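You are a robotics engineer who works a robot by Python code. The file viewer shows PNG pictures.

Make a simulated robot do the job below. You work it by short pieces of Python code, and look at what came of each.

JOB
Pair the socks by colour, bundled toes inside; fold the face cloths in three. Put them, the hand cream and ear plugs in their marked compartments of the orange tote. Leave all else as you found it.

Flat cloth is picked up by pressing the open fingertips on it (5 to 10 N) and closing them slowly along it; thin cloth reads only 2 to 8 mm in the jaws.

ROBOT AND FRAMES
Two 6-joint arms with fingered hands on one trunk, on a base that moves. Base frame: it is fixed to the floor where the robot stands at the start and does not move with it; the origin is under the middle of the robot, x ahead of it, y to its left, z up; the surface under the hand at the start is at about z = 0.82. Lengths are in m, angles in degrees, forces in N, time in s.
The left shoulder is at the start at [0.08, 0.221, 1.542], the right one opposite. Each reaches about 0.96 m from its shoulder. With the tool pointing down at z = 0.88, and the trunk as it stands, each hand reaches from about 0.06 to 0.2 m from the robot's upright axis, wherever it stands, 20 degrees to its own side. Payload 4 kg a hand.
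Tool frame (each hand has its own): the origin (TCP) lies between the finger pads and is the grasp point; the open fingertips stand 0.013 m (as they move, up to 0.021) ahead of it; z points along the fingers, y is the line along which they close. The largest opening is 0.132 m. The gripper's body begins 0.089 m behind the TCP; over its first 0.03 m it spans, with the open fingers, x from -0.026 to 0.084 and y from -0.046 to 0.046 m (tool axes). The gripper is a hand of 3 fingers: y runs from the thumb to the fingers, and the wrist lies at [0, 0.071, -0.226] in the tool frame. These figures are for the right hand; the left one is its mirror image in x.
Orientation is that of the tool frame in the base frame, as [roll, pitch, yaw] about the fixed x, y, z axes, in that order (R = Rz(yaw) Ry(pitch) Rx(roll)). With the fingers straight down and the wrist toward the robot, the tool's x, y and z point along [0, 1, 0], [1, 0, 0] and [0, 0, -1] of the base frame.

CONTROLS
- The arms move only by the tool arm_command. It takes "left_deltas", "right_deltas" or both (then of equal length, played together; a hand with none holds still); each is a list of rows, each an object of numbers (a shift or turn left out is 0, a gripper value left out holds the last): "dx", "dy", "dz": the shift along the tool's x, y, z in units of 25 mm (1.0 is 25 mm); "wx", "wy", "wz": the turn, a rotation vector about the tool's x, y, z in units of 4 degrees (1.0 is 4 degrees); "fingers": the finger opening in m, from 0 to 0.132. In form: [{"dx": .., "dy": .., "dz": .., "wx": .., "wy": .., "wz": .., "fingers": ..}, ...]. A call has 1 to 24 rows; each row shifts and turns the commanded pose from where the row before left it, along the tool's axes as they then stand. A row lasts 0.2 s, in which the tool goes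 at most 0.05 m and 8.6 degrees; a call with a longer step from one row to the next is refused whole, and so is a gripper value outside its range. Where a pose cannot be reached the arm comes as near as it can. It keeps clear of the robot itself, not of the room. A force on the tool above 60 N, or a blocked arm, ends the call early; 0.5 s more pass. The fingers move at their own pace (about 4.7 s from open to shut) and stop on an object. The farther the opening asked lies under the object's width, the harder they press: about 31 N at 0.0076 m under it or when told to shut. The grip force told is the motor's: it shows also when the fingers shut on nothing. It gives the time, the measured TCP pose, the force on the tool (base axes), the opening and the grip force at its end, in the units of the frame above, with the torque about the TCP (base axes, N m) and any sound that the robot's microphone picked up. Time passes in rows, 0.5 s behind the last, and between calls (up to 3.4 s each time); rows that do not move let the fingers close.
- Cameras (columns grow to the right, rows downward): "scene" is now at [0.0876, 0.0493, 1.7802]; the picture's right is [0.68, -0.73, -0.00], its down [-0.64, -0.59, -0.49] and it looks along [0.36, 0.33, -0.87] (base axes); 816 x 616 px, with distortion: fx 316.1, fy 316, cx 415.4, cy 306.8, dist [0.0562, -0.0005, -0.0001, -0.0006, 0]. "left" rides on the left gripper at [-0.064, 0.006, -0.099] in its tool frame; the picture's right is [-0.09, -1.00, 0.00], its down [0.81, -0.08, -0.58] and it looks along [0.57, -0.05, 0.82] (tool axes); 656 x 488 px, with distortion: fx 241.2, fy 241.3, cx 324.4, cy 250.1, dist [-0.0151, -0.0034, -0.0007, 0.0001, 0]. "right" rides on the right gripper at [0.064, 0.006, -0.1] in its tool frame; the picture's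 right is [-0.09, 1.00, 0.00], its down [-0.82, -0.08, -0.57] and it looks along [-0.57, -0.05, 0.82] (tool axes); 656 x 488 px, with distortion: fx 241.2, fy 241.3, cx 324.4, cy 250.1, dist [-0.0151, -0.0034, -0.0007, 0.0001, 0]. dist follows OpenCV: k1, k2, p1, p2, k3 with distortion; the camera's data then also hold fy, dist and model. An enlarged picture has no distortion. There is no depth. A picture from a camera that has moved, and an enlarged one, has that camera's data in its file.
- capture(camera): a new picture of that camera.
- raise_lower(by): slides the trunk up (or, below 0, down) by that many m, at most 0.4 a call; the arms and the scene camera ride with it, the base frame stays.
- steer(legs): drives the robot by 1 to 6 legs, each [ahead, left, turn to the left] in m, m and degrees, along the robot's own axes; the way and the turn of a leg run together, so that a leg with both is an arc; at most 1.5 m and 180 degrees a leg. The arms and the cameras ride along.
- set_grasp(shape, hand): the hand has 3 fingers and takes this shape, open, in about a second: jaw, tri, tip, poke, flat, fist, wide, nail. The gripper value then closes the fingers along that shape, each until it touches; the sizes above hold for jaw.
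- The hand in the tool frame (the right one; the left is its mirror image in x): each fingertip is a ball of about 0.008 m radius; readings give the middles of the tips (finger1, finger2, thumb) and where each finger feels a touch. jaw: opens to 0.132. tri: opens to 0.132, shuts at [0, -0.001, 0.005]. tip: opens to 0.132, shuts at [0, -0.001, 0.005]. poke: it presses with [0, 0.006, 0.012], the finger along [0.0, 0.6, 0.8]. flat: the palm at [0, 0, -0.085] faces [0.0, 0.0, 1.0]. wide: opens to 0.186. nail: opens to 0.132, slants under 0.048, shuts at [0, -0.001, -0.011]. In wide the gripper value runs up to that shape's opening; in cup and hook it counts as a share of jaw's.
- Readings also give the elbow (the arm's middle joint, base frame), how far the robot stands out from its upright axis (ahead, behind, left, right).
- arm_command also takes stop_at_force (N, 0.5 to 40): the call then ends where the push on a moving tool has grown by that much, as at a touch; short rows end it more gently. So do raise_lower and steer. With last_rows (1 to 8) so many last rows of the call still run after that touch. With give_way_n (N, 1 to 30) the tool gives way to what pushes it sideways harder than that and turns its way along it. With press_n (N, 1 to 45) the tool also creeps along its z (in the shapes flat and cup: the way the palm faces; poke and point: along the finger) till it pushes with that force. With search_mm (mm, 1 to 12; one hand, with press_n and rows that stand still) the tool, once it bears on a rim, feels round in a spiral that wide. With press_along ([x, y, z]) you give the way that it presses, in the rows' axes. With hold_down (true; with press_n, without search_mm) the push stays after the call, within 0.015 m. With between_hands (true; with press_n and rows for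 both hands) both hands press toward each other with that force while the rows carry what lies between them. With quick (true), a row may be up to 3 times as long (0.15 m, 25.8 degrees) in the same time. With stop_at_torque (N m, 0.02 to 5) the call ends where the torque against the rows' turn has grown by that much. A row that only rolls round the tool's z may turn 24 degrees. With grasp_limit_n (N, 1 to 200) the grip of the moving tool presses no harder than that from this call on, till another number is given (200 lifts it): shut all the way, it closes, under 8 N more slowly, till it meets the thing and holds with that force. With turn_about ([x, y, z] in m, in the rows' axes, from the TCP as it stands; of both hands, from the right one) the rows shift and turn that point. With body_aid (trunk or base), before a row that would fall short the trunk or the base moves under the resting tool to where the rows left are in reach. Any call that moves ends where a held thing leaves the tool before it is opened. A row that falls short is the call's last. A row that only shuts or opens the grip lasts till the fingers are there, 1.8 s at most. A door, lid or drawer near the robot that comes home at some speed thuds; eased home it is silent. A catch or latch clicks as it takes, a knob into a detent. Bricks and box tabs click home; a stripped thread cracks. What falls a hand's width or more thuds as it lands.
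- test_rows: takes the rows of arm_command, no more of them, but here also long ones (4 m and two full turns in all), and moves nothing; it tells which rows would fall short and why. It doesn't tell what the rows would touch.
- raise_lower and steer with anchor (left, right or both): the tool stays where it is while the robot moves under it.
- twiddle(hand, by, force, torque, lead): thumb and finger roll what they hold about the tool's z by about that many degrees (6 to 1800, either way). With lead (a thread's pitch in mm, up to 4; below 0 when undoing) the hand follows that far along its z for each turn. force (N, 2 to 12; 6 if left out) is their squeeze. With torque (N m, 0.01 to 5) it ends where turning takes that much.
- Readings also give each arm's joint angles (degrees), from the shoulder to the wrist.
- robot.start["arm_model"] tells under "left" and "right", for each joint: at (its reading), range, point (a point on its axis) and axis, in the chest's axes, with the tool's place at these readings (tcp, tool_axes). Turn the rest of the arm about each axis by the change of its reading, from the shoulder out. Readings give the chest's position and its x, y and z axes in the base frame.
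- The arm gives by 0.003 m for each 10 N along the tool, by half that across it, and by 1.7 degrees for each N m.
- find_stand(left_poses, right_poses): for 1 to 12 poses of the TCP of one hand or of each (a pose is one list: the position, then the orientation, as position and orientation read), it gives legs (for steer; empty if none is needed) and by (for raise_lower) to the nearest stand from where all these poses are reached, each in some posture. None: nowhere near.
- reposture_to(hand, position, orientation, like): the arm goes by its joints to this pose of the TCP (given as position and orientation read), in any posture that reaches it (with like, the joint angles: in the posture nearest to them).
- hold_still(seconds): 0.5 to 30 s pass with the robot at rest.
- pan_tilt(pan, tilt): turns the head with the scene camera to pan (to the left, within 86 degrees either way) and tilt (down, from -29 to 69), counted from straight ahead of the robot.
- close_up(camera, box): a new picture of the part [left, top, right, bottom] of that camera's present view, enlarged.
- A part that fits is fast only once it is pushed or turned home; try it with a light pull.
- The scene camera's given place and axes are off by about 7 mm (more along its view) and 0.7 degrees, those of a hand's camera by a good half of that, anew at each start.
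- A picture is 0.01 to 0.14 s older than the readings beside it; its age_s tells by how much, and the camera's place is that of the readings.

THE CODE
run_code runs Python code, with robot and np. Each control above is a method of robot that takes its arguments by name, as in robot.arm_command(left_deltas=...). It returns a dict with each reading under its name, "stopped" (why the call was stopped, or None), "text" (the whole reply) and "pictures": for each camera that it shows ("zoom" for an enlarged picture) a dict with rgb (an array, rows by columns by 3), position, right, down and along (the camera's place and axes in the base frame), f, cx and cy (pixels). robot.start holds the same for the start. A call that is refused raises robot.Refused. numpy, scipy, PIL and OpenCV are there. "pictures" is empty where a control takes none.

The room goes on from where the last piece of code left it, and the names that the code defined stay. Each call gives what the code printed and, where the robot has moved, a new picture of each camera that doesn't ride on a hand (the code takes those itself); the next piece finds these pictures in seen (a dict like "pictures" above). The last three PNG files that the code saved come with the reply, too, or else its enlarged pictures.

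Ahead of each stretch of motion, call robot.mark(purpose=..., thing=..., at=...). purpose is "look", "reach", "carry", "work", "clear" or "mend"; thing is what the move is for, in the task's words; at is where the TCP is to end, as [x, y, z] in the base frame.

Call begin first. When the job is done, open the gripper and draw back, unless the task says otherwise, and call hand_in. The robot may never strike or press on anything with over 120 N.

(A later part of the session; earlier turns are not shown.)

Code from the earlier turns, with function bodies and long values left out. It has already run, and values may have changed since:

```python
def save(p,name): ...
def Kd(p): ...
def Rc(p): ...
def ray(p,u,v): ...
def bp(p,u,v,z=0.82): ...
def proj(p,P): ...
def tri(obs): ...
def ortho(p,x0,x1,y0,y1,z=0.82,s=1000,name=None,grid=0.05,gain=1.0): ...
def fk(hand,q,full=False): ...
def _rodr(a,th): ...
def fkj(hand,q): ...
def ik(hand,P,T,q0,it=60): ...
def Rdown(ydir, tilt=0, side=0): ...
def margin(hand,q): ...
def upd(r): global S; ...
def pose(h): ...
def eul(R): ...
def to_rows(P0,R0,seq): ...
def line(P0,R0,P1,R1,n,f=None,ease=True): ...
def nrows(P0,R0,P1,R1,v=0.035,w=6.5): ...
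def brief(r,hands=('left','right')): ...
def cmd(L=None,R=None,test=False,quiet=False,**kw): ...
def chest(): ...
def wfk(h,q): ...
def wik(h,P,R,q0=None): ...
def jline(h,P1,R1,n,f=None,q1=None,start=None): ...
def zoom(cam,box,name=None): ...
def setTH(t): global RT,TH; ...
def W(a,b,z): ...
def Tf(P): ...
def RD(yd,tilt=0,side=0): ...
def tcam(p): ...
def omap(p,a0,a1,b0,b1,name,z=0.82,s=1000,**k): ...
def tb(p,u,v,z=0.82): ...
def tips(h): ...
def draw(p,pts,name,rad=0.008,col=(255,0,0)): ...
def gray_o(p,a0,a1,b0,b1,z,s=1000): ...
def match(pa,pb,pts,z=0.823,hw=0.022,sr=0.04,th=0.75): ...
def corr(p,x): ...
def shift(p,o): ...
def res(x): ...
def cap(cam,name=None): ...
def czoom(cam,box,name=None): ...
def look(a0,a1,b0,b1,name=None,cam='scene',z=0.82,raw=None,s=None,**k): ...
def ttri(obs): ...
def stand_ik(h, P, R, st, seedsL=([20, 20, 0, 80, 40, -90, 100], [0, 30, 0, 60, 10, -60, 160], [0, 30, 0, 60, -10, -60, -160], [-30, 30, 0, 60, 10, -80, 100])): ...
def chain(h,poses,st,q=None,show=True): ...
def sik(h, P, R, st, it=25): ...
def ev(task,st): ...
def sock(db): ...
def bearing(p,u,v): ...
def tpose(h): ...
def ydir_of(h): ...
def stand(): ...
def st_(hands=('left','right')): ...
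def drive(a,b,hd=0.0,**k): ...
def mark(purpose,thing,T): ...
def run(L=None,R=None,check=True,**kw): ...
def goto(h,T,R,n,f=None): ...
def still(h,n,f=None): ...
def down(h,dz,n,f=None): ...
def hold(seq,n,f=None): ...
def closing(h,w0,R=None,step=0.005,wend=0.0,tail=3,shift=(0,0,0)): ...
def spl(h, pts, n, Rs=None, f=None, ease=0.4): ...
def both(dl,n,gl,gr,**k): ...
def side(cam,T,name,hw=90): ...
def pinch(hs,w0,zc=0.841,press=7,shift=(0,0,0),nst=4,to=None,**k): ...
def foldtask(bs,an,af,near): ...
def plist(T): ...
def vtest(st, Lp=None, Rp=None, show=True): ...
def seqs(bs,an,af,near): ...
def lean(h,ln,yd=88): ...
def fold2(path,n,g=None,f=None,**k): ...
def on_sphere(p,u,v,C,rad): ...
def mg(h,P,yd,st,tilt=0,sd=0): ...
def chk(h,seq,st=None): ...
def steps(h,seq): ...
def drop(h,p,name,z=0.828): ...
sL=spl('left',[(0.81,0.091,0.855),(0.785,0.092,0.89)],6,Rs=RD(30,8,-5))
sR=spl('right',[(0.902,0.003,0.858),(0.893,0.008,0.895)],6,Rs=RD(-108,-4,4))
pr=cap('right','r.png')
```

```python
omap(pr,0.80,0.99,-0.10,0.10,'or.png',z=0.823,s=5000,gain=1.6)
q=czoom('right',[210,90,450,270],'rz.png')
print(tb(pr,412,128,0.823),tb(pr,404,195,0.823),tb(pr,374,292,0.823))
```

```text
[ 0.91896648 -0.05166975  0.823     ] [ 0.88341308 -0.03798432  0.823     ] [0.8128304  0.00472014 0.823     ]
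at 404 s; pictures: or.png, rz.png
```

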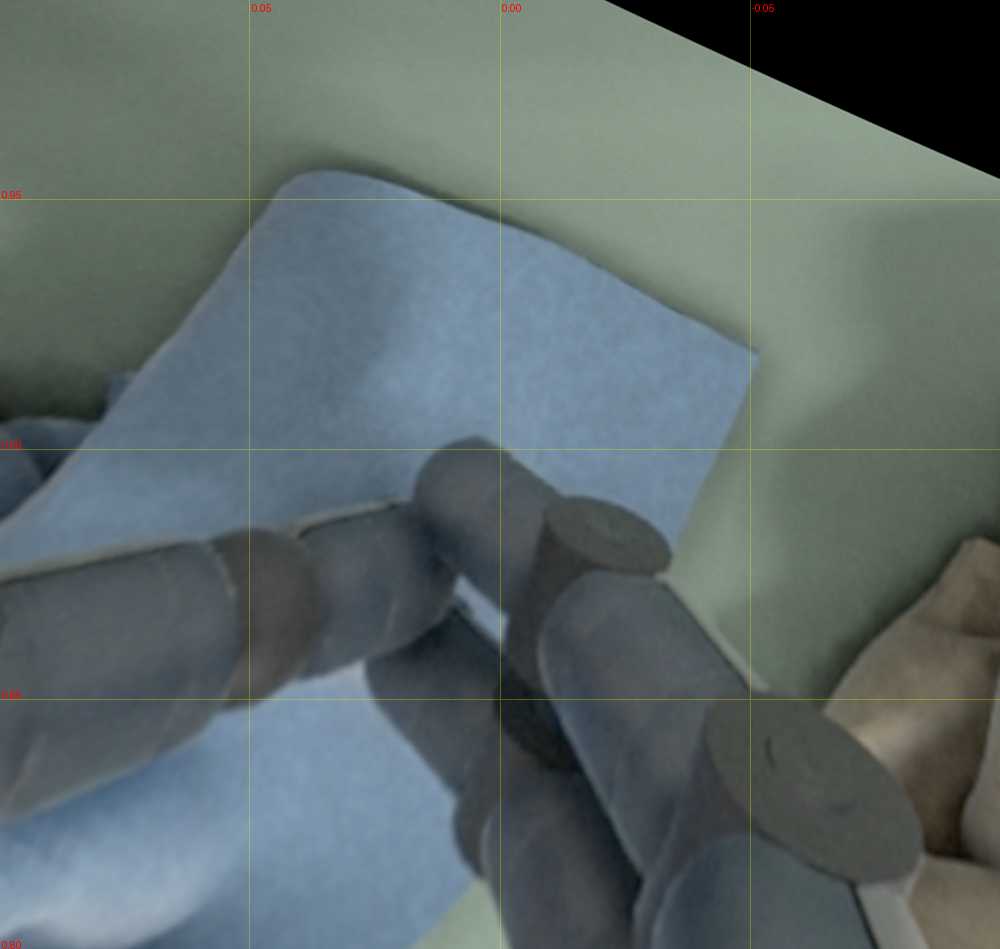

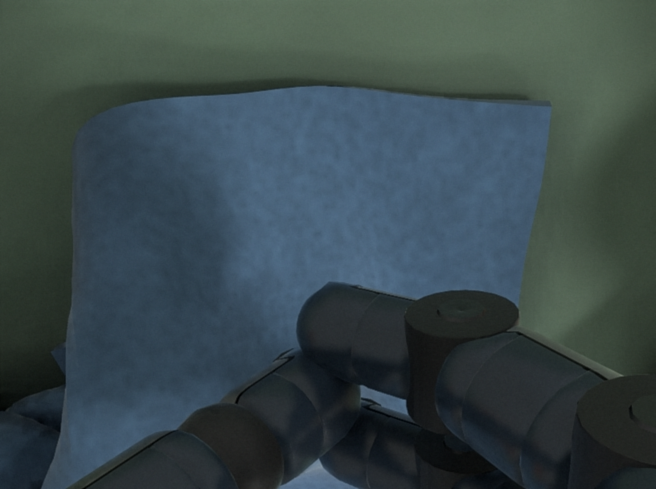

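```python
def scoop(h,T0,yd,w0,t0,t1,sd=0,press=5,sh=None,z0=0.842,**k):
    # outer tips land outside the edge and sweep it to the inner ones, which stay put
    P1=W(T0[0],T0[1],z0);P,R=pose(h)
    s=hold(line(P,R,P1,RD(yd,t0,sd),max(1,int(np.ceil((P[2]-z0)/0.008))),None,ease=False),4)
    ws=np.linspace(w0-0.005,0.012,int(round((w0-0.017)/0.005))+1)
    u=np.array([np.cos(np.radians(yd)),np.sin(np.radians(yd)),0])*(1 if t0>0 else -1)
    sh=(w0-0.008)/2 if sh is None else sh
    for i,w in enumerate(ws):
        t=(i+1)/len(ws);s.append((P1+W(*u)*sh*t,RD(yd,t0+(t1-t0)*t,sd),float(w)))
    return hold(s,2,0.0)
mark('mend','blue face cloth corner (slipped)',(0.903,-0.002,0.835))
sR=spl('right',[(0.8975,-0.012,0.872),(0.8972,-0.0188,0.852)],8,Rs=RD(-111,-5,1),f=0.044)
r=run(None,sR,grasp_limit_n=200)
pr=cap('right');drop('right',pr,'r0.png')
sR=scoop('right',(0.8972,-0.0188),-111,0.044,-5,-8,sd=1)
r=run(None,sR,press_n=6,grasp_limit_n=16)
st_()
pr=cap('right','r.png');q=czoom('right',[230,140,450,305],'rz.png')
```

```text
t: 406.1 | right joints allow a turn about the tool's z of: [50.0, -60.0] | stops so far: 1
right T [ 0.8976 -0.0192  0.852 ] yd -111.0 z [ 0.05  0.07 -1.  ] F [-0.   0.2  0.4] w 0.0437 g 0.0 q [-2.0, 21.9, 0.0, 56.5, 45.4, -64.5, 97.3]
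t: 409.1 | left_mean force: [0.0, -0.1, -0.56] | right_mean force: [-0.8, -0.93, 5.0] | right joints allow a turn about the tool's z of: [50.0, -30.0] | stops so far: 1
right T [ 0.9045 -0.0014  0.8356] yd -111.0 z [ 0.06  0.12 -0.99] F [-1.  -0.4  4.6] w 0.0166 g 16.0 q [-2.7, 25.0, 0.0, 47.8, 50.9, -60.4, 92.0]
left T [0.798  0.0925 0.8729] yd 26.1 z [ 0.13 -0.01 -0.99] F [-0.2 -0.  -0.5] w 0.0038 g 16.1 q [-22.5, 22.0, 0.0, 62.1, 27.5, -103.6, 48.8]
right T [ 0.9045 -0.0014  0.8356] yd -111.0 z [ 0.06  0.12 -0.99] F [-1.  -0.4  4.6] w 0.0166 g 16.0 q [-2.7, 25.0, 0.0, 47.8, 50.9, -60.4, 92.0]
at 410 s; pictures: scene, r0.png, r.png, rz.png
```

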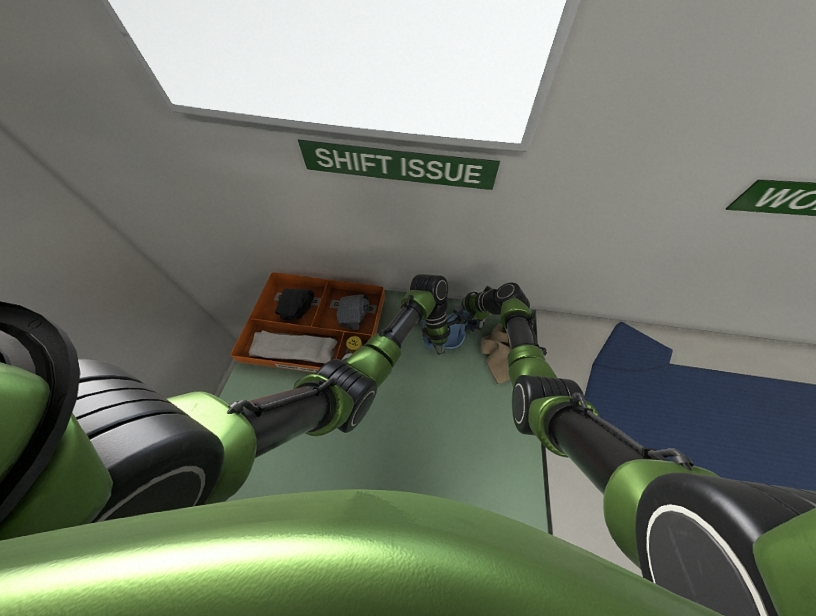

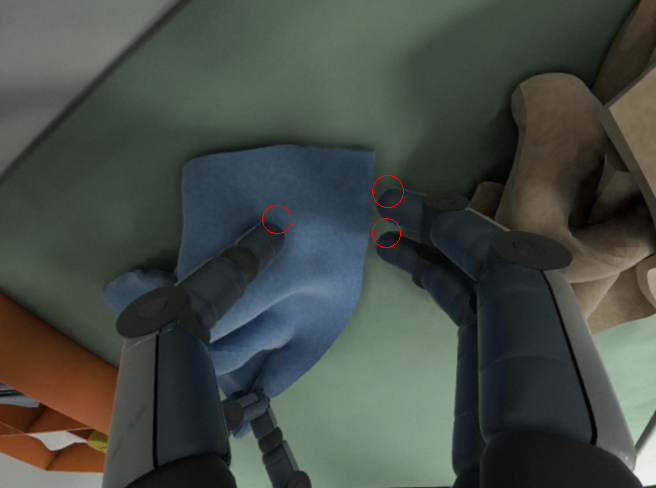

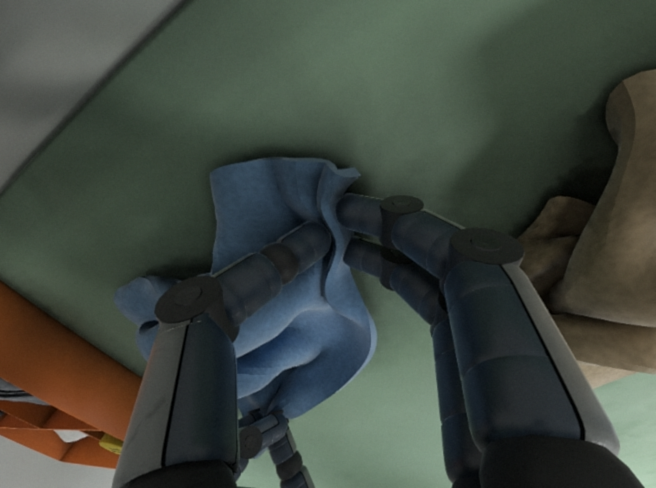

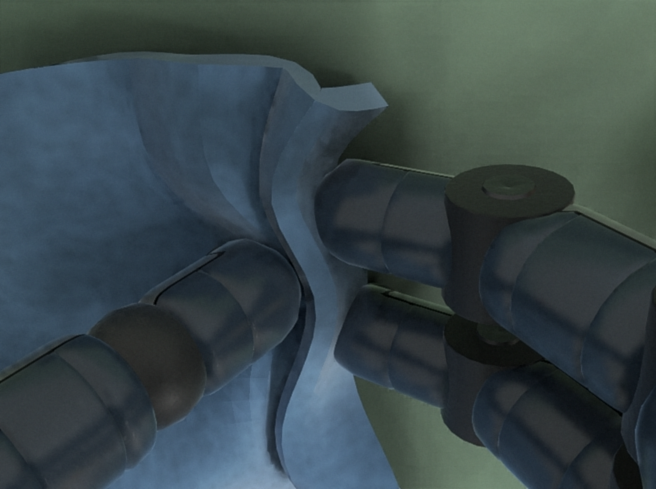

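```python
mark('carry','blue face cloth (spread)',(0.64,0.16,1.07))
r=upd(robot.raise_lower(by=0.03));print(r['stopped'],stand());st_()
sL=spl('left',[(0.765,0.10,0.95),(0.70,0.125,1.025),(0.64,0.16,1.07)],14,Rs=[RD(38,14,-10),RD(58,14,-12),RD(76,10,-12)])
sR=spl('right',[(0.885,0.015,0.945),(0.85,0.065,1.025),(0.812,0.13,1.07)],14,Rs=[RD(-106,-10,6),RD(-100,-12,9),RD(-94,-10,10)])
print(chk('left',sL),chk('right',sR),steps('left',sL),steps('right',sR))
print([round(np.linalg.norm(a[0]-b[0]),3) for a,b in zip(sL,sR)])
r=cmd(sL,sR,test=True)
```

```text
None (np.float64(0.2752), np.float64(0.1024), 0.1, 1.5414)
left T [0.799  0.0924 0.9024] yd 26.1 z [ 0.13 -0.01 -0.99] F [ 0.  -0.2 -0.7] w 0.0038 g 16.2 q [-22.6, 22.0, 0.0, 62.2, 27.5, -103.7, 48.8]
right T [ 9.040e-01 -9.000e-04  8.636e-01] yd -111.0 z [ 0.06  0.12 -0.99] F [-0.  -0.2 -1. ] w 0.0098 g 15.9 q [-2.8, 24.8, 0.0, 47.9, 50.8, -60.4, 92.1]
[12, 12, 13, 14, 13, 13, 13, 13, 13, 13, 13, 14, 14, 14] [49, 51, 48, 46, 44, 42, 40, 39, 38, 36, 35, 34, 34, 34] (np.float64(0.021), np.float64(4.4)) (np.float64(0.024), np.float64(1.7))
[np.float64(0.148), np.float64(0.151), np.float64(0.153), np.float64(0.156), np.float64(0.159), np.float64(0.161), np.float64(0.162), np.float64(0.163), np.float64(0.165), np.float64(0.167), np.float64(0.169), np.float64(0.171), np.float64(0.173), np.float64(0.175)]
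every row is in reach
left fingertips at the last pose, as now bent (base frame): [[0.593, 0.312, 1.071], [0.57, 0.32, 1.064], [0.581, 0.305, 1.068]]
right fingertips at the last pose, as now bent (base frame): [[0.769, 0.315, 1.067], [0.745, 0.312, 1.063], [0.754, 0.329, 1.071]]
at 411 s; pictures: scene
```

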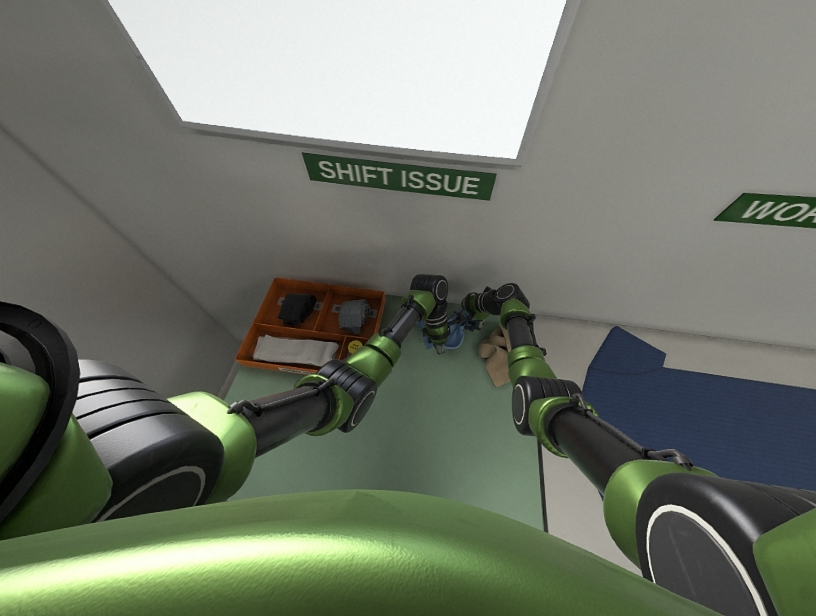

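```python
r=run(sL,sR)
pl=cap('left','l.png');pr=cap('right','r.png')
p=look(0.55,0.92,-0.05,0.3,z=0.93,raw='raw.png')
```

```text
t: 418.7 | left joints allow a turn about the tool's z of: [20.0, -60.0] | right joints allow a turn about the tool's z of: [50.0, -50.0] | stops so far: 1
left T [0.6381 0.1604 1.0702] yd 76.1 z [ 0.24  0.11 -0.96] F [-0.2 -0.9 -1.3] w 0.0037 g 15.7 q [-26.4, -13.0, 0.0, 132.0, 27.7, -100.2, 106.6]
right T [0.8105 0.13   1.0702] yd -94.1 z [ 0.19  0.16 -0.97] F [-0.2 -0.3 -1.9] w 0.0074 g 15.3 q [-19.3, 9.7, 0.0, 103.3, 41.0, -81.5, 116.3]
at 420 s; pictures: scene, l.png, r.png, raw.png
```

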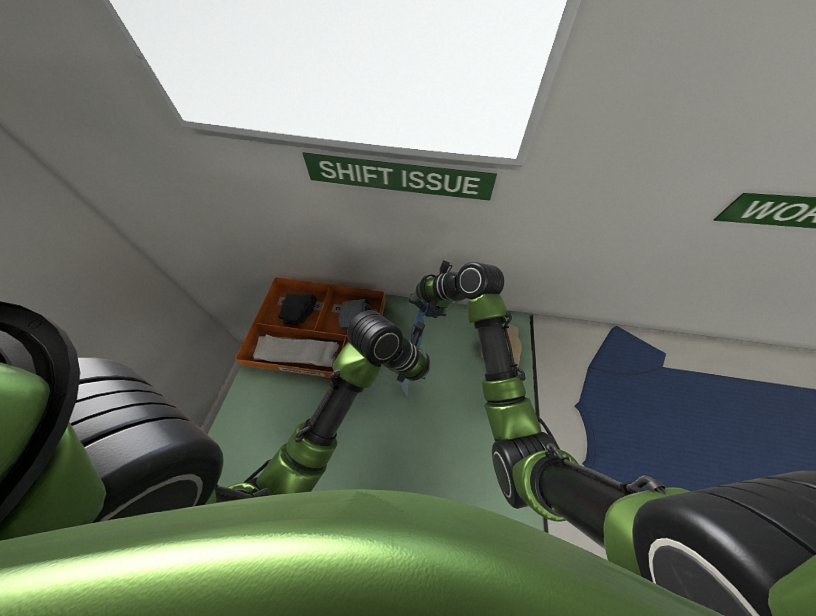

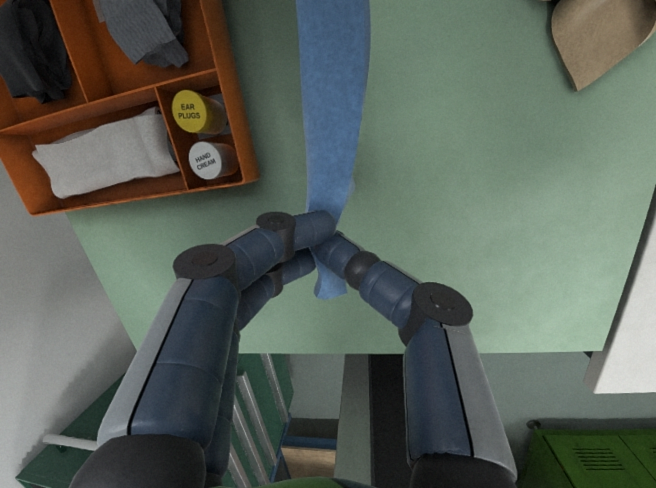

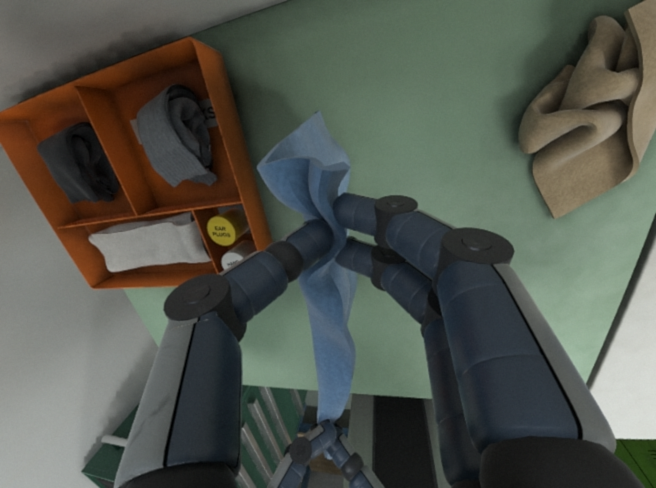

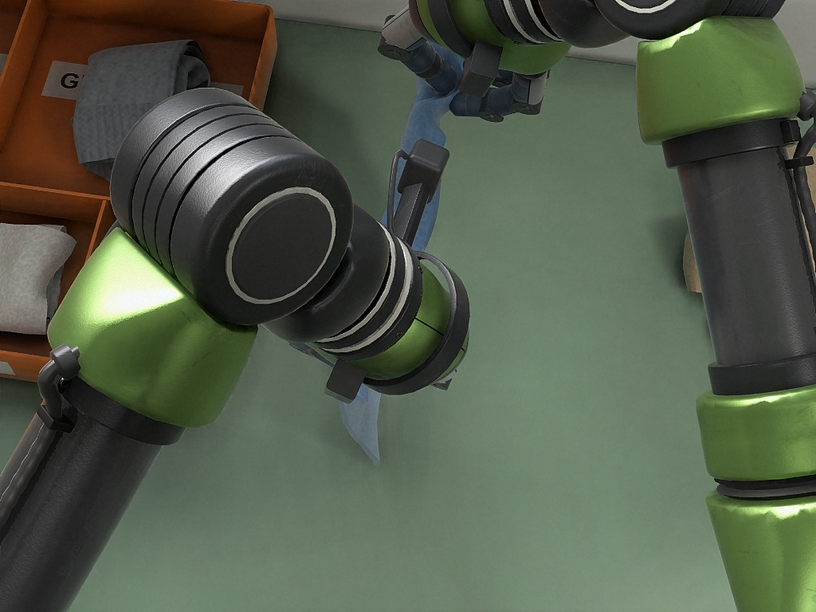

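```python
aL,aR=0.572,0.760
mark('carry','blue face cloth (spread)',(aL,0.0,0.85))
sL=spl('left',[(0.60,0.205,1.075),(aL,0.24,1.065)],8,Rs=[RD(84,10,-9),RD(88,12,-6)])
sR=spl('right',[(0.784,0.19,1.075),(aR,0.24,1.065)],8,Rs=[RD(-90,-10,8),RD(-88,-12,6)])
print(chk('left',sL),chk('right',sR),[round(np.linalg.norm(a[0]-b[0]),3) for a,b in zip(sL,sR)])
r=run(sL,sR)
pl=cap('left','l.png');pr=cap('right','r.png')
p=look(0.48,0.88,0.05,0.38,z=0.9,raw='raw.png')
```

```text
[14, 13, 11, 10, 8, 8, 7, 7] [34, 34, 34, 34, 35, 36, 37, 38] [np.float64(0.177), np.float64(0.178), np.float64(0.18), np.float64(0.182), np.float64(0.184), np.float64(0.186), np.float64(0.187), np.float64(0.188)]
t: 423.5 | left joints allow a turn about the tool's z of: [20.0, -50.0] | right joints allow a turn about the tool's z of: [40.0, -60.0] | stops so far: 1
left T [0.5715 0.2399 1.0646] yd 88.0 z [ 0.11  0.21 -0.97] F [ 1.2 -0.6 -0.8] w 0.0035 g 15.8 q [-17.7, -25.0, 0.0, 140.6, 25.8, -101.3, 111.2]
right T [0.7594 0.24   1.065 ] yd -87.9 z [ 0.11  0.21 -0.97] F [-1.3 -0.5 -0.2] w 0.0072 g 16.1 q [-32.4, 12.6, 0.0, 98.4, 40.5, -77.2, 121.7]
at 425 s; pictures: scene, l.png, r.png, raw.png
```

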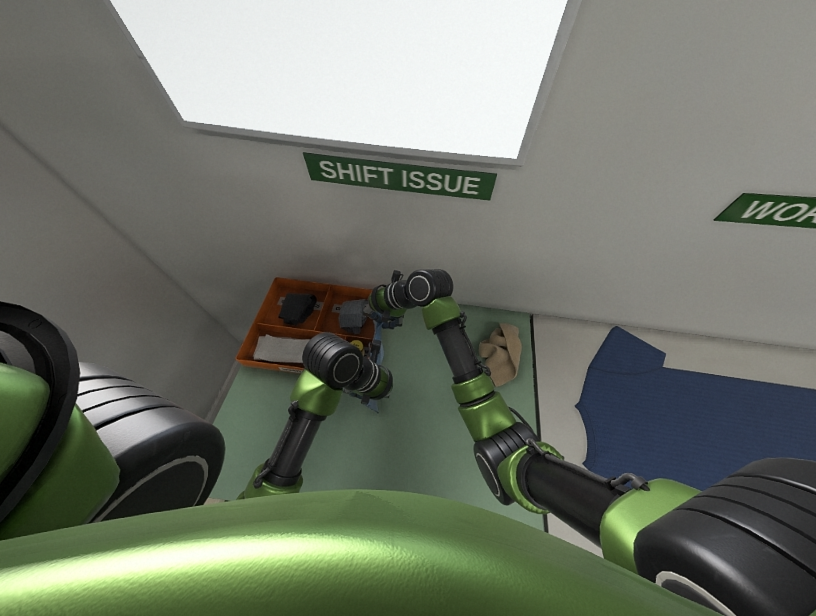

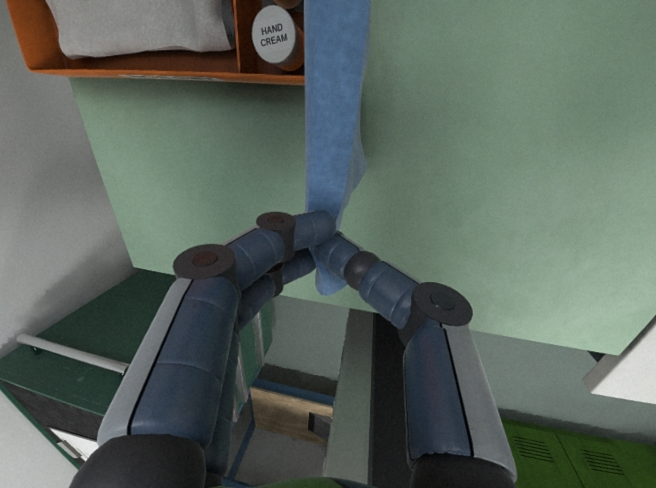

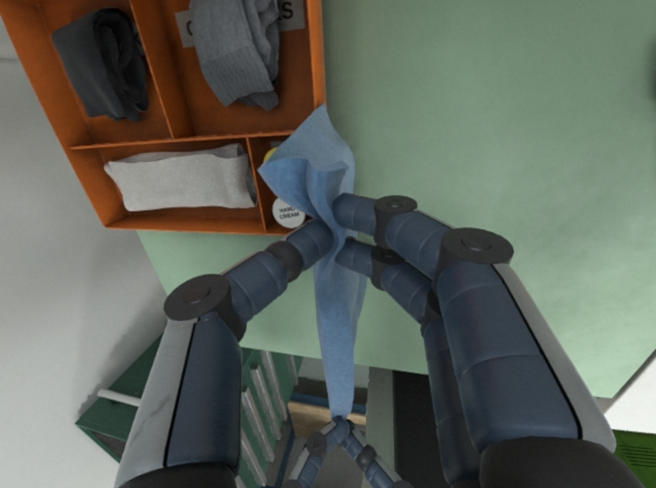

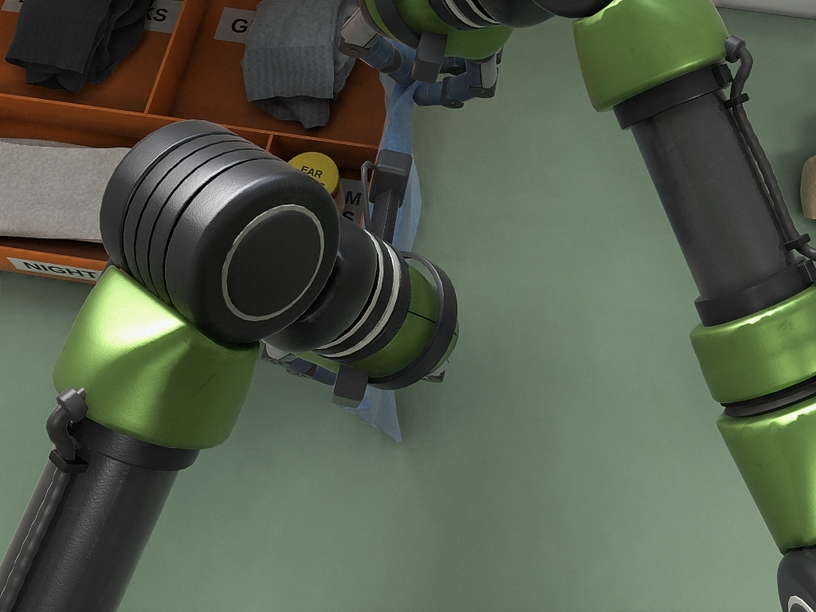

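```python
st_();print(stand())
p=look(0.48,0.88,0.05,0.38,z=0.9,raw='raw.png');pr=cap('right','r.png')
for z in (0.825,0.84,0.855): print(z,tb(p,402,441,z).round(3),tb(pr,326,103,z).round(3))
```

```text
left T [0.5715 0.2399 1.0646] yd 88.0 z [ 0.11  0.21 -0.97] F [ 1.2 -0.6 -0.8] w 0.0035 g 15.8 q [-17.7, -25.0, 0.0, 140.6, 25.8, -101.3, 111.2]
right T [0.7594 0.24   1.065 ] yd -87.9 z [ 0.11  0.21 -0.97] F [-1.3 -0.5 -0.2] w 0.0072 g 16.1 q [-32.4, 12.6, 0.0, 98.4, 40.5, -77.2, 121.7]
(np.float64(0.2752), np.float64(0.1024), 0.1, 1.5415)
0.825 [0.58  0.232 0.825] [0.822 0.287 0.825]
0.84 [0.577 0.23  0.84 ] [0.822 0.284 0.84 ]
0.855 [0.574 0.228 0.855] [0.821 0.281 0.855]
at 429 s; pictures: raw.png, r.png
```

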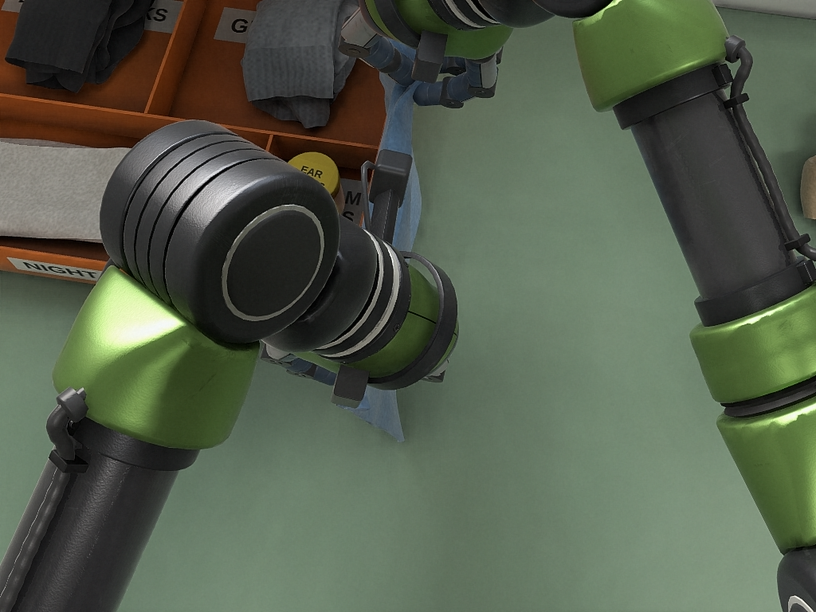

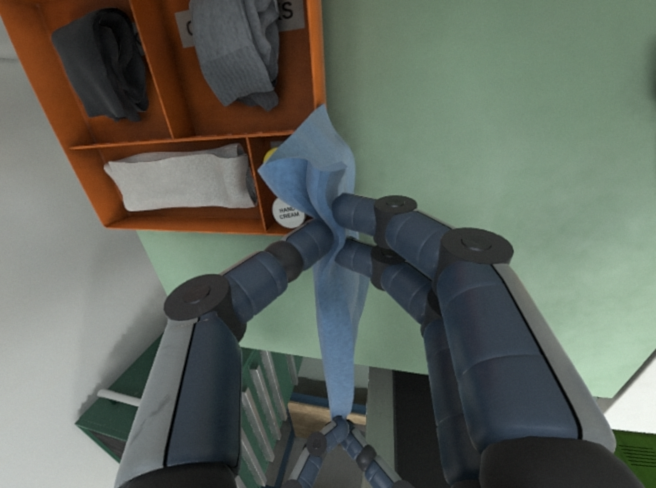

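```python
aL,aR=0.574,0.758
mark('carry','blue face cloth (spread)',(aL,-0.01,0.852))
sL=spl('left',[(aL,0.205,1.042),(aL,0.12,0.955),(aL,0.04,0.878),(aL,-0.012,0.853)],20,Rs=[RD(88,14,-5),RD(88,16,-2),RD(88,14),RD(88,10)])
sR=spl('right',[(aR,0.207,1.036),(aR,0.128,0.947),(aR,0.054,0.875),(aR,0.004,0.853)],20,Rs=[RD(-88,-14,5),RD(-88,-16,2),RD(-88,-14),RD(-88,-10)])
print(chk('left',sL),chk('right',sR),[round(np.linalg.norm(a[0]-b[0]),3) for a,b in zip(sL,sR)][::3])
r=run(sL,sR)
pl=cap('left','l.png');pr=cap('right')
p=look(0.48,0.88,-0.1,0.32,name='o.png',z=0.823,raw='raw.png',gain=1.3)
```

```text
[8, 10, 12, 14, 17, 20, 23, 26, 30, 32, 35, 38, 39, 38, 38, 37, 37, 37, 37, 37] [38, 38, 38, 38, 38, 38, 38, 38, 38, 37, 37, 37, 36, 36, 35, 35, 34, 34, 33, 33] [np.float64(0.187), np.float64(0.184), np.float64(0.184), np.float64(0.184), np.float64(0.185), np.float64(0.185), np.float64(0.185)]
t: 435.0 | left joints allow a turn about the tool's z of: [60.0, -20.0] | right joints allow a turn about the tool's z of: [70.0, -130.0] | stops so far: 1
left T [ 0.5747 -0.0122  0.8537] yd 88.2 z [ 0.    0.17 -0.98] F [ 0.3 -0.2 -1. ] w 0.0035 g 16.0 q [-54.2, 0.2, 0.0, 83.0, 20.6, -60.3, 135.7]
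right T [0.7579 0.004  0.853 ] yd -88.0 z [-0.01  0.18 -0.98] F [-0.7 -0.3 -1. ] w 0.007 g 16.5 q [-2.0, 6.2, 0.0, 71.6, 50.7, -82.2, 80.7]
at 436 s; pictures: scene, l.png, raw.png, o.png
```

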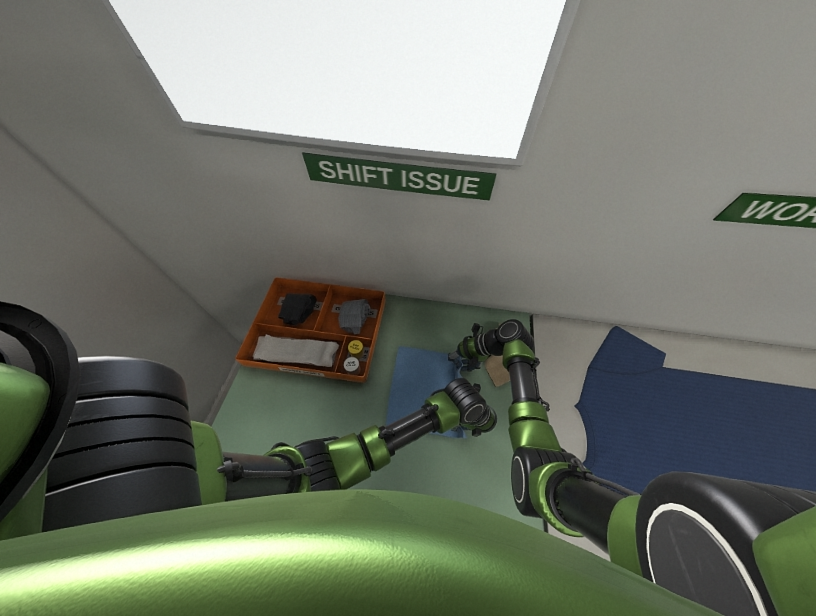

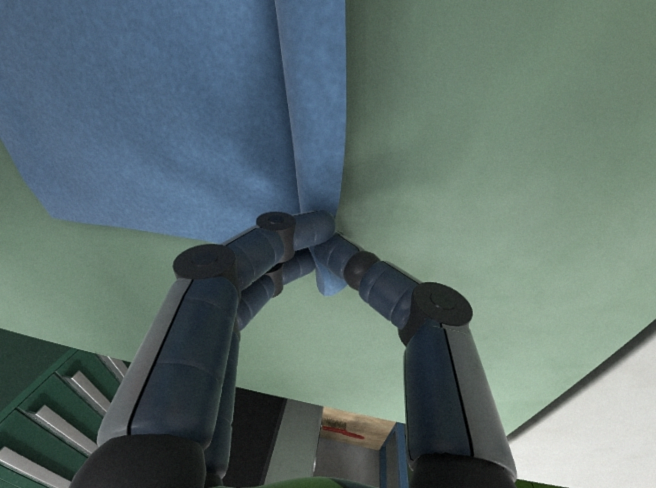

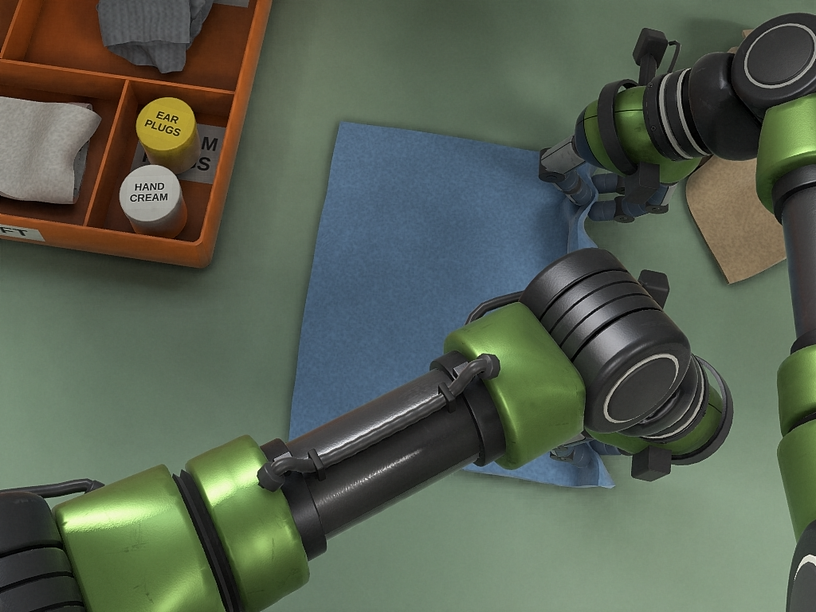

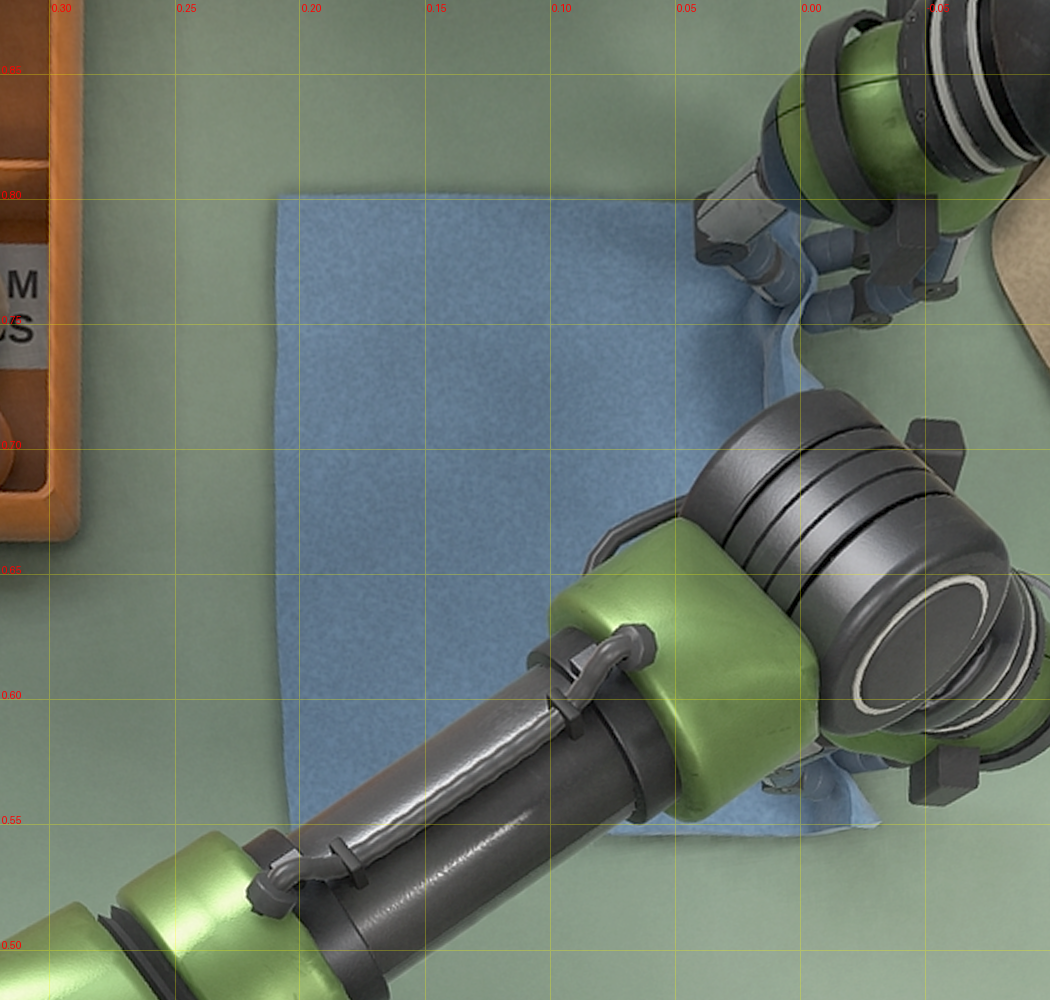

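```python
def foldp(pl_,pr_,n,aL,aR,f=None,yd=88):
    sL=spl('left',[(aL,b,z) for b,z,l in pl_],n,Rs=[lean('left',l,yd) for b,z,l in pl_],f=f)
    sR=spl('right',[(aR,b,z) for b,z,l in pr_],n,Rs=[lean('right',l,yd) for b,z,l in pr_],f=f)
    return sL,sR
mark('work','blue face cloth (first fold)',(0.574,0.067,0.86))
sL,sR=foldp([(-0.002,0.873,1),(0.04,0.897,-16),(0.077,0.89,-29),(0.073,0.872,-34),(0.067,0.86,-35)],
            [(0.01,0.873,1),(0.04,0.895,-16),(0.067,0.889,-29),(0.063,0.872,-34),(0.057,0.86,-35)],15,0.575,0.759)
print(chk('left',sL),chk('right',sR),steps('left',sL),steps('right',sR))
r=run(sL,sR)
pl=cap('left','l.png');pr=cap('right','r.png')
p=look(0.48,0.88,-0.1,0.32,name='o.png',z=0.823,gain=1.3)
```

```text
[39, 41, 45, 49, 51, 49, 48, 48, 48, 47, 45, 44, 43, 44, 44] [33, 33, 33, 34, 34, 34, 33, 34, 34, 35, 35, 37, 38, 39, 40] (np.float64(0.014), np.float64(3.9)) (np.float64(0.012), np.float64(4.3))
t: 440.1 | left joints allow a turn about the tool's z of: [270.0, -60.0] | right joints allow a turn about the tool's z of: [40.0, -60.0] | stops so far: 1
left T [0.5754 0.0671 0.8599] yd 87.8 z [-0.02 -0.57 -0.82] F [ 0.4  0.1 -1.6] w 0.0032 g 15.8 q [-17.0, -15.9, 0.0, 83.4, 81.2, -70.8, 70.8]
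right T [0.7586 0.0573 0.8596] yd -88.0 z [ 0.02 -0.57 -0.82] F [0.3 0.8 0.1] w 0.0067 g 16.6 q [-31.6, 16.5, 0.0, 61.8, 4.6, -75.8, 118.8]
at 441 s; pictures: scene, l.png, r.png, o.png
```

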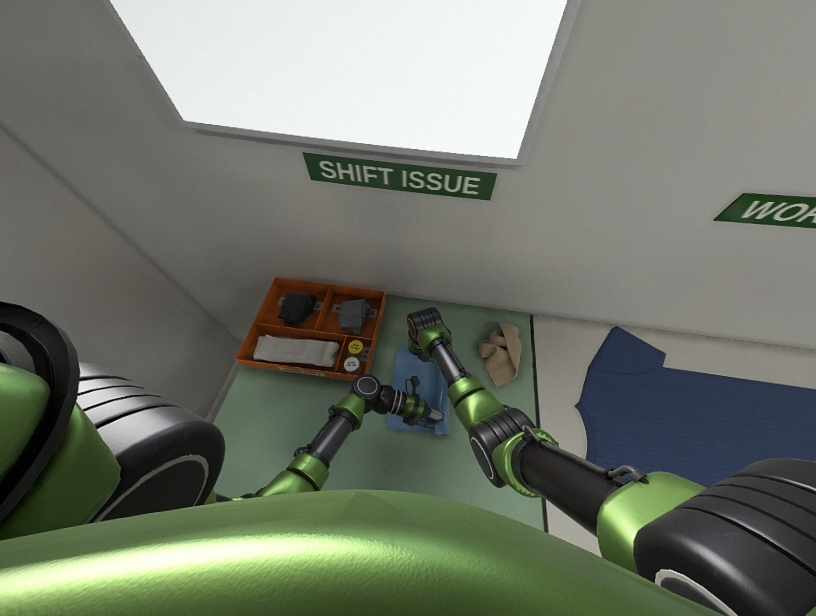

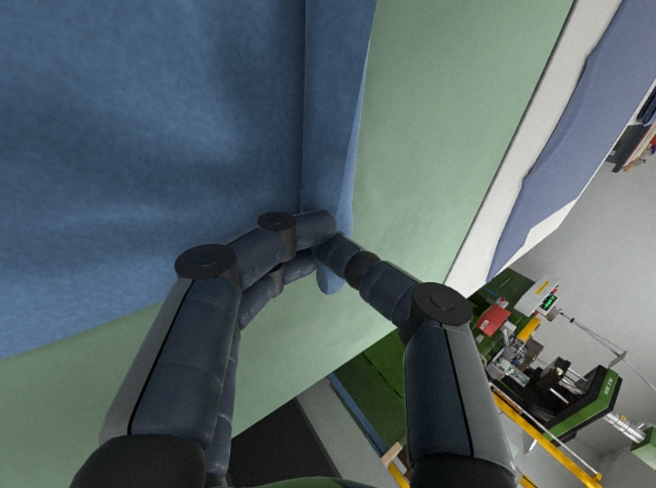

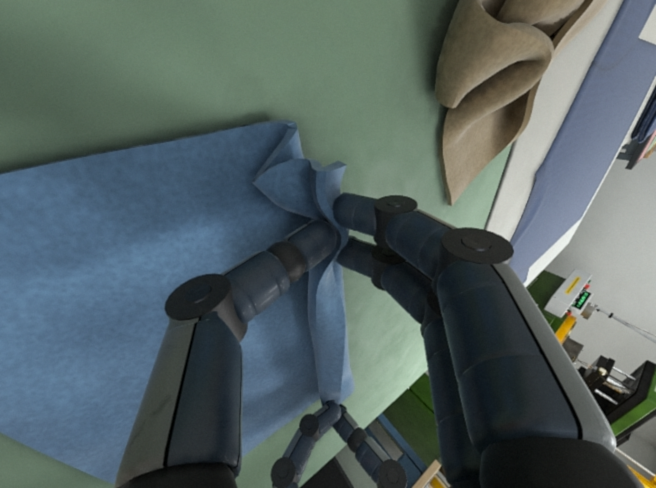

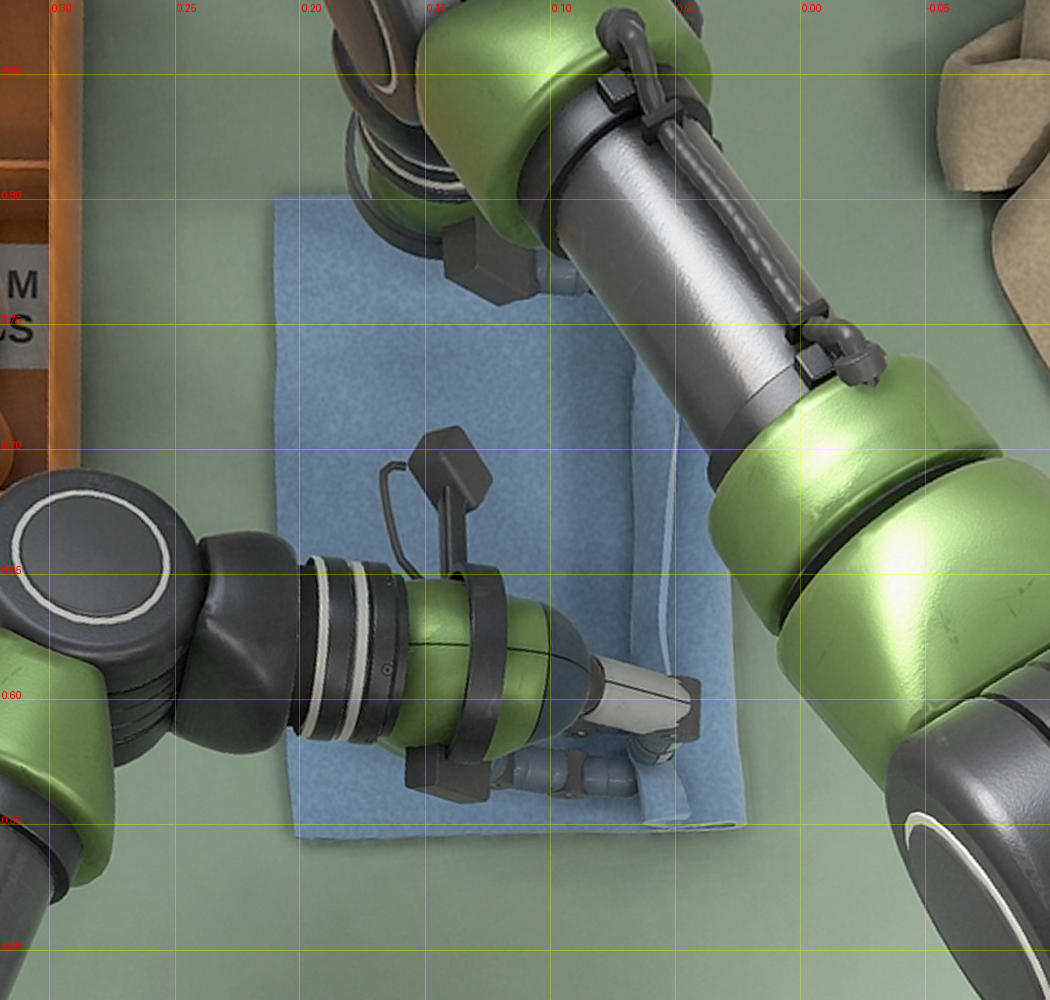

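```python
mark('work','blue face cloth (first fold)',(0.575,0.085,0.856))
G={h:tpose(h)[0] for h in('left','right')}
r=fold2([(0.018,0.856,-30)],6,G,f=0.04,grasp_limit_n=200)
pl=cap('left','l.png');pr=cap('right','r.png')
p=look(0.48,0.88,-0.1,0.32,name='o.png',z=0.823,gain=1.3)
```

```text
t: 442.5 | left joints allow a turn about the tool's z of: [270.0, -60.0] | right joints allow a turn about the tool's z of: [40.0, -60.0] | stops so far: 1
left T [0.5748 0.0844 0.856 ] yd 88.1 z [-0.02 -0.5  -0.86] F [-0.6 -0.3 -1.6] w 0.0402 g 0.0 q [-15.9, -16.9, 0.0, 86.3, 75.4, -70.8, 74.5]
right T [0.7586 0.075  0.856 ] yd -87.8 z [ 0.02 -0.5  -0.86] F [ 0.5 -0.  -0.5] w 0.0397 g 0.1 q [-31.6, 16.1, 0.0, 62.5, 8.8, -73.8, 117.2]
at 442 s; pictures: scene, l.png, r.png, o.png
```

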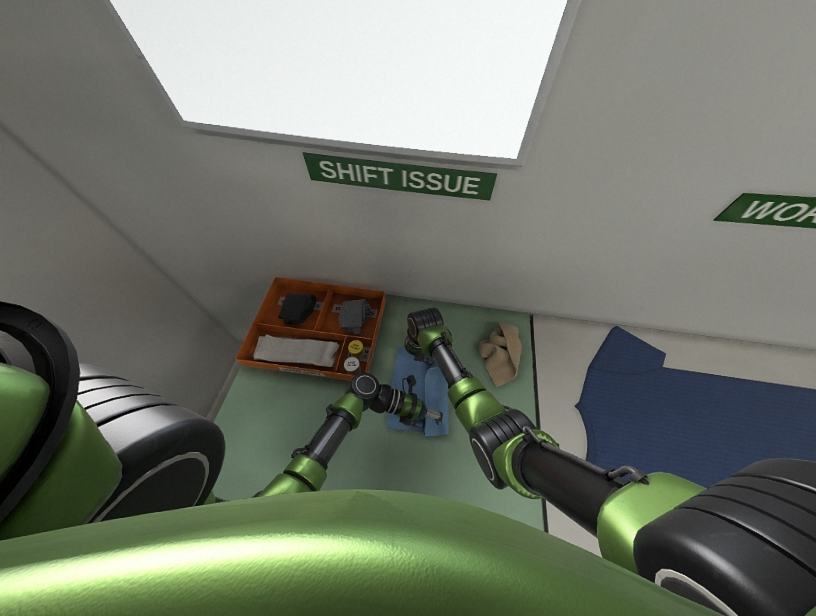

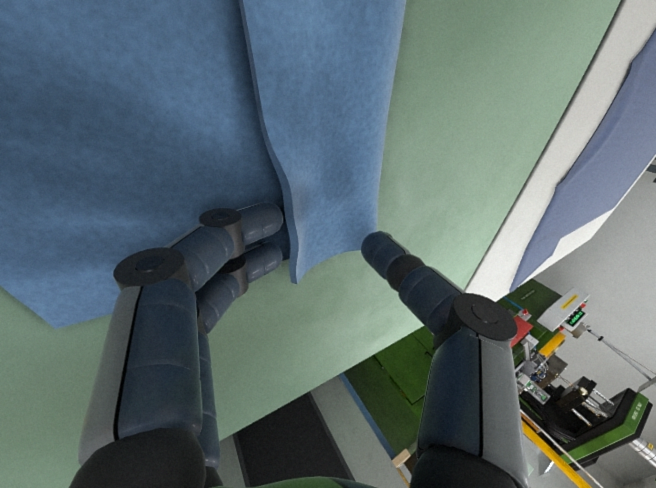

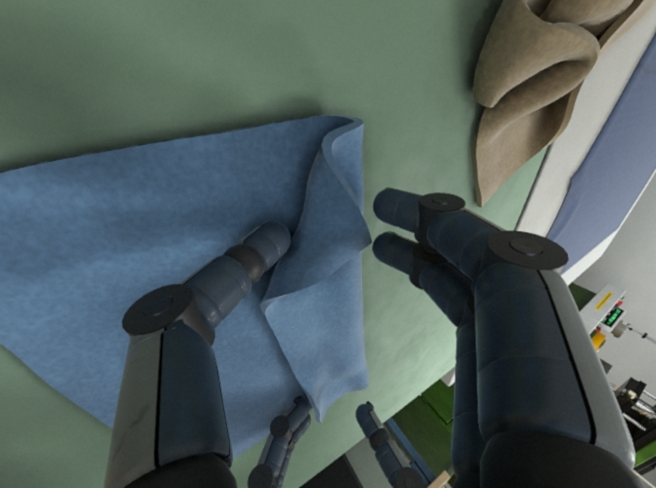

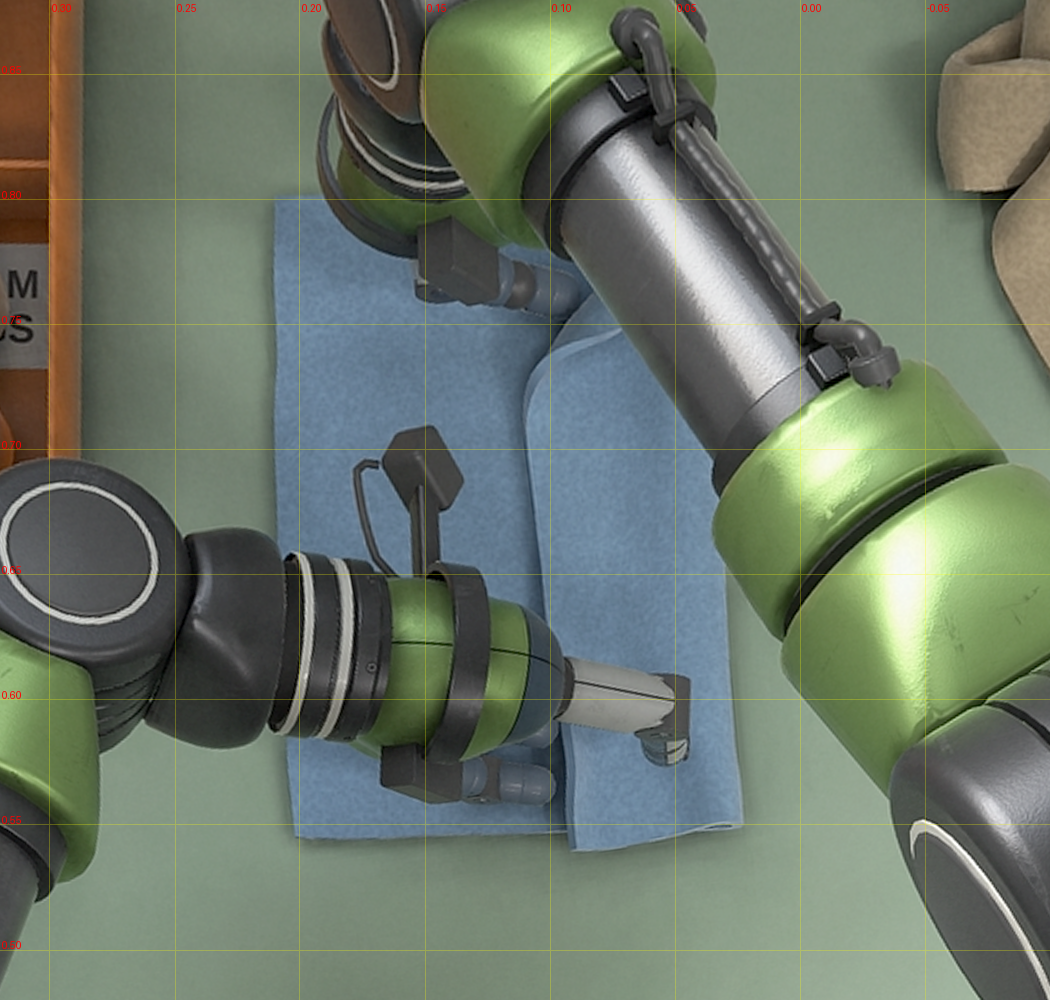

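```python
q=czoom('right',[220,100,440,320],'rz.png')
q2=czoom('left',[150,0,450,225],'lz.png')
print(np.array([Tf(t) for t in tips('right')]).round(3))
for z in (0.84,0.85,0.86,0.87): print(z,tb(pr,372,242,z).round(3),tb(pr,330,135,z).round(3),tb(pr,262,305,z).round(3))
print(tb(pr,362,120,0.83).round(3),tb(pr,362,250,0.83).round(3))
```

```text
[[0.772 0.049 0.866]
 [0.748 0.048 0.866]
 [0.758 0.097 0.838]]
0.84 [0.734 0.035 0.84 ] [0.8   0.063 0.84 ] [0.722 0.111 0.84 ]
0.85 [0.743 0.044 0.85 ] [0.802 0.069 0.85 ] [0.732 0.112 0.85 ]
0.86 [0.751 0.053 0.86 ] [0.804 0.075 0.86 ] [0.742 0.113 0.86 ]
0.87 [0.76  0.062 0.87 ] [0.806 0.081 0.87 ] [0.751 0.114 0.87 ]
[0.803 0.038 0.83 ] [0.722 0.035 0.83 ]
at 442 s; pictures: rz.png, lz.png
```

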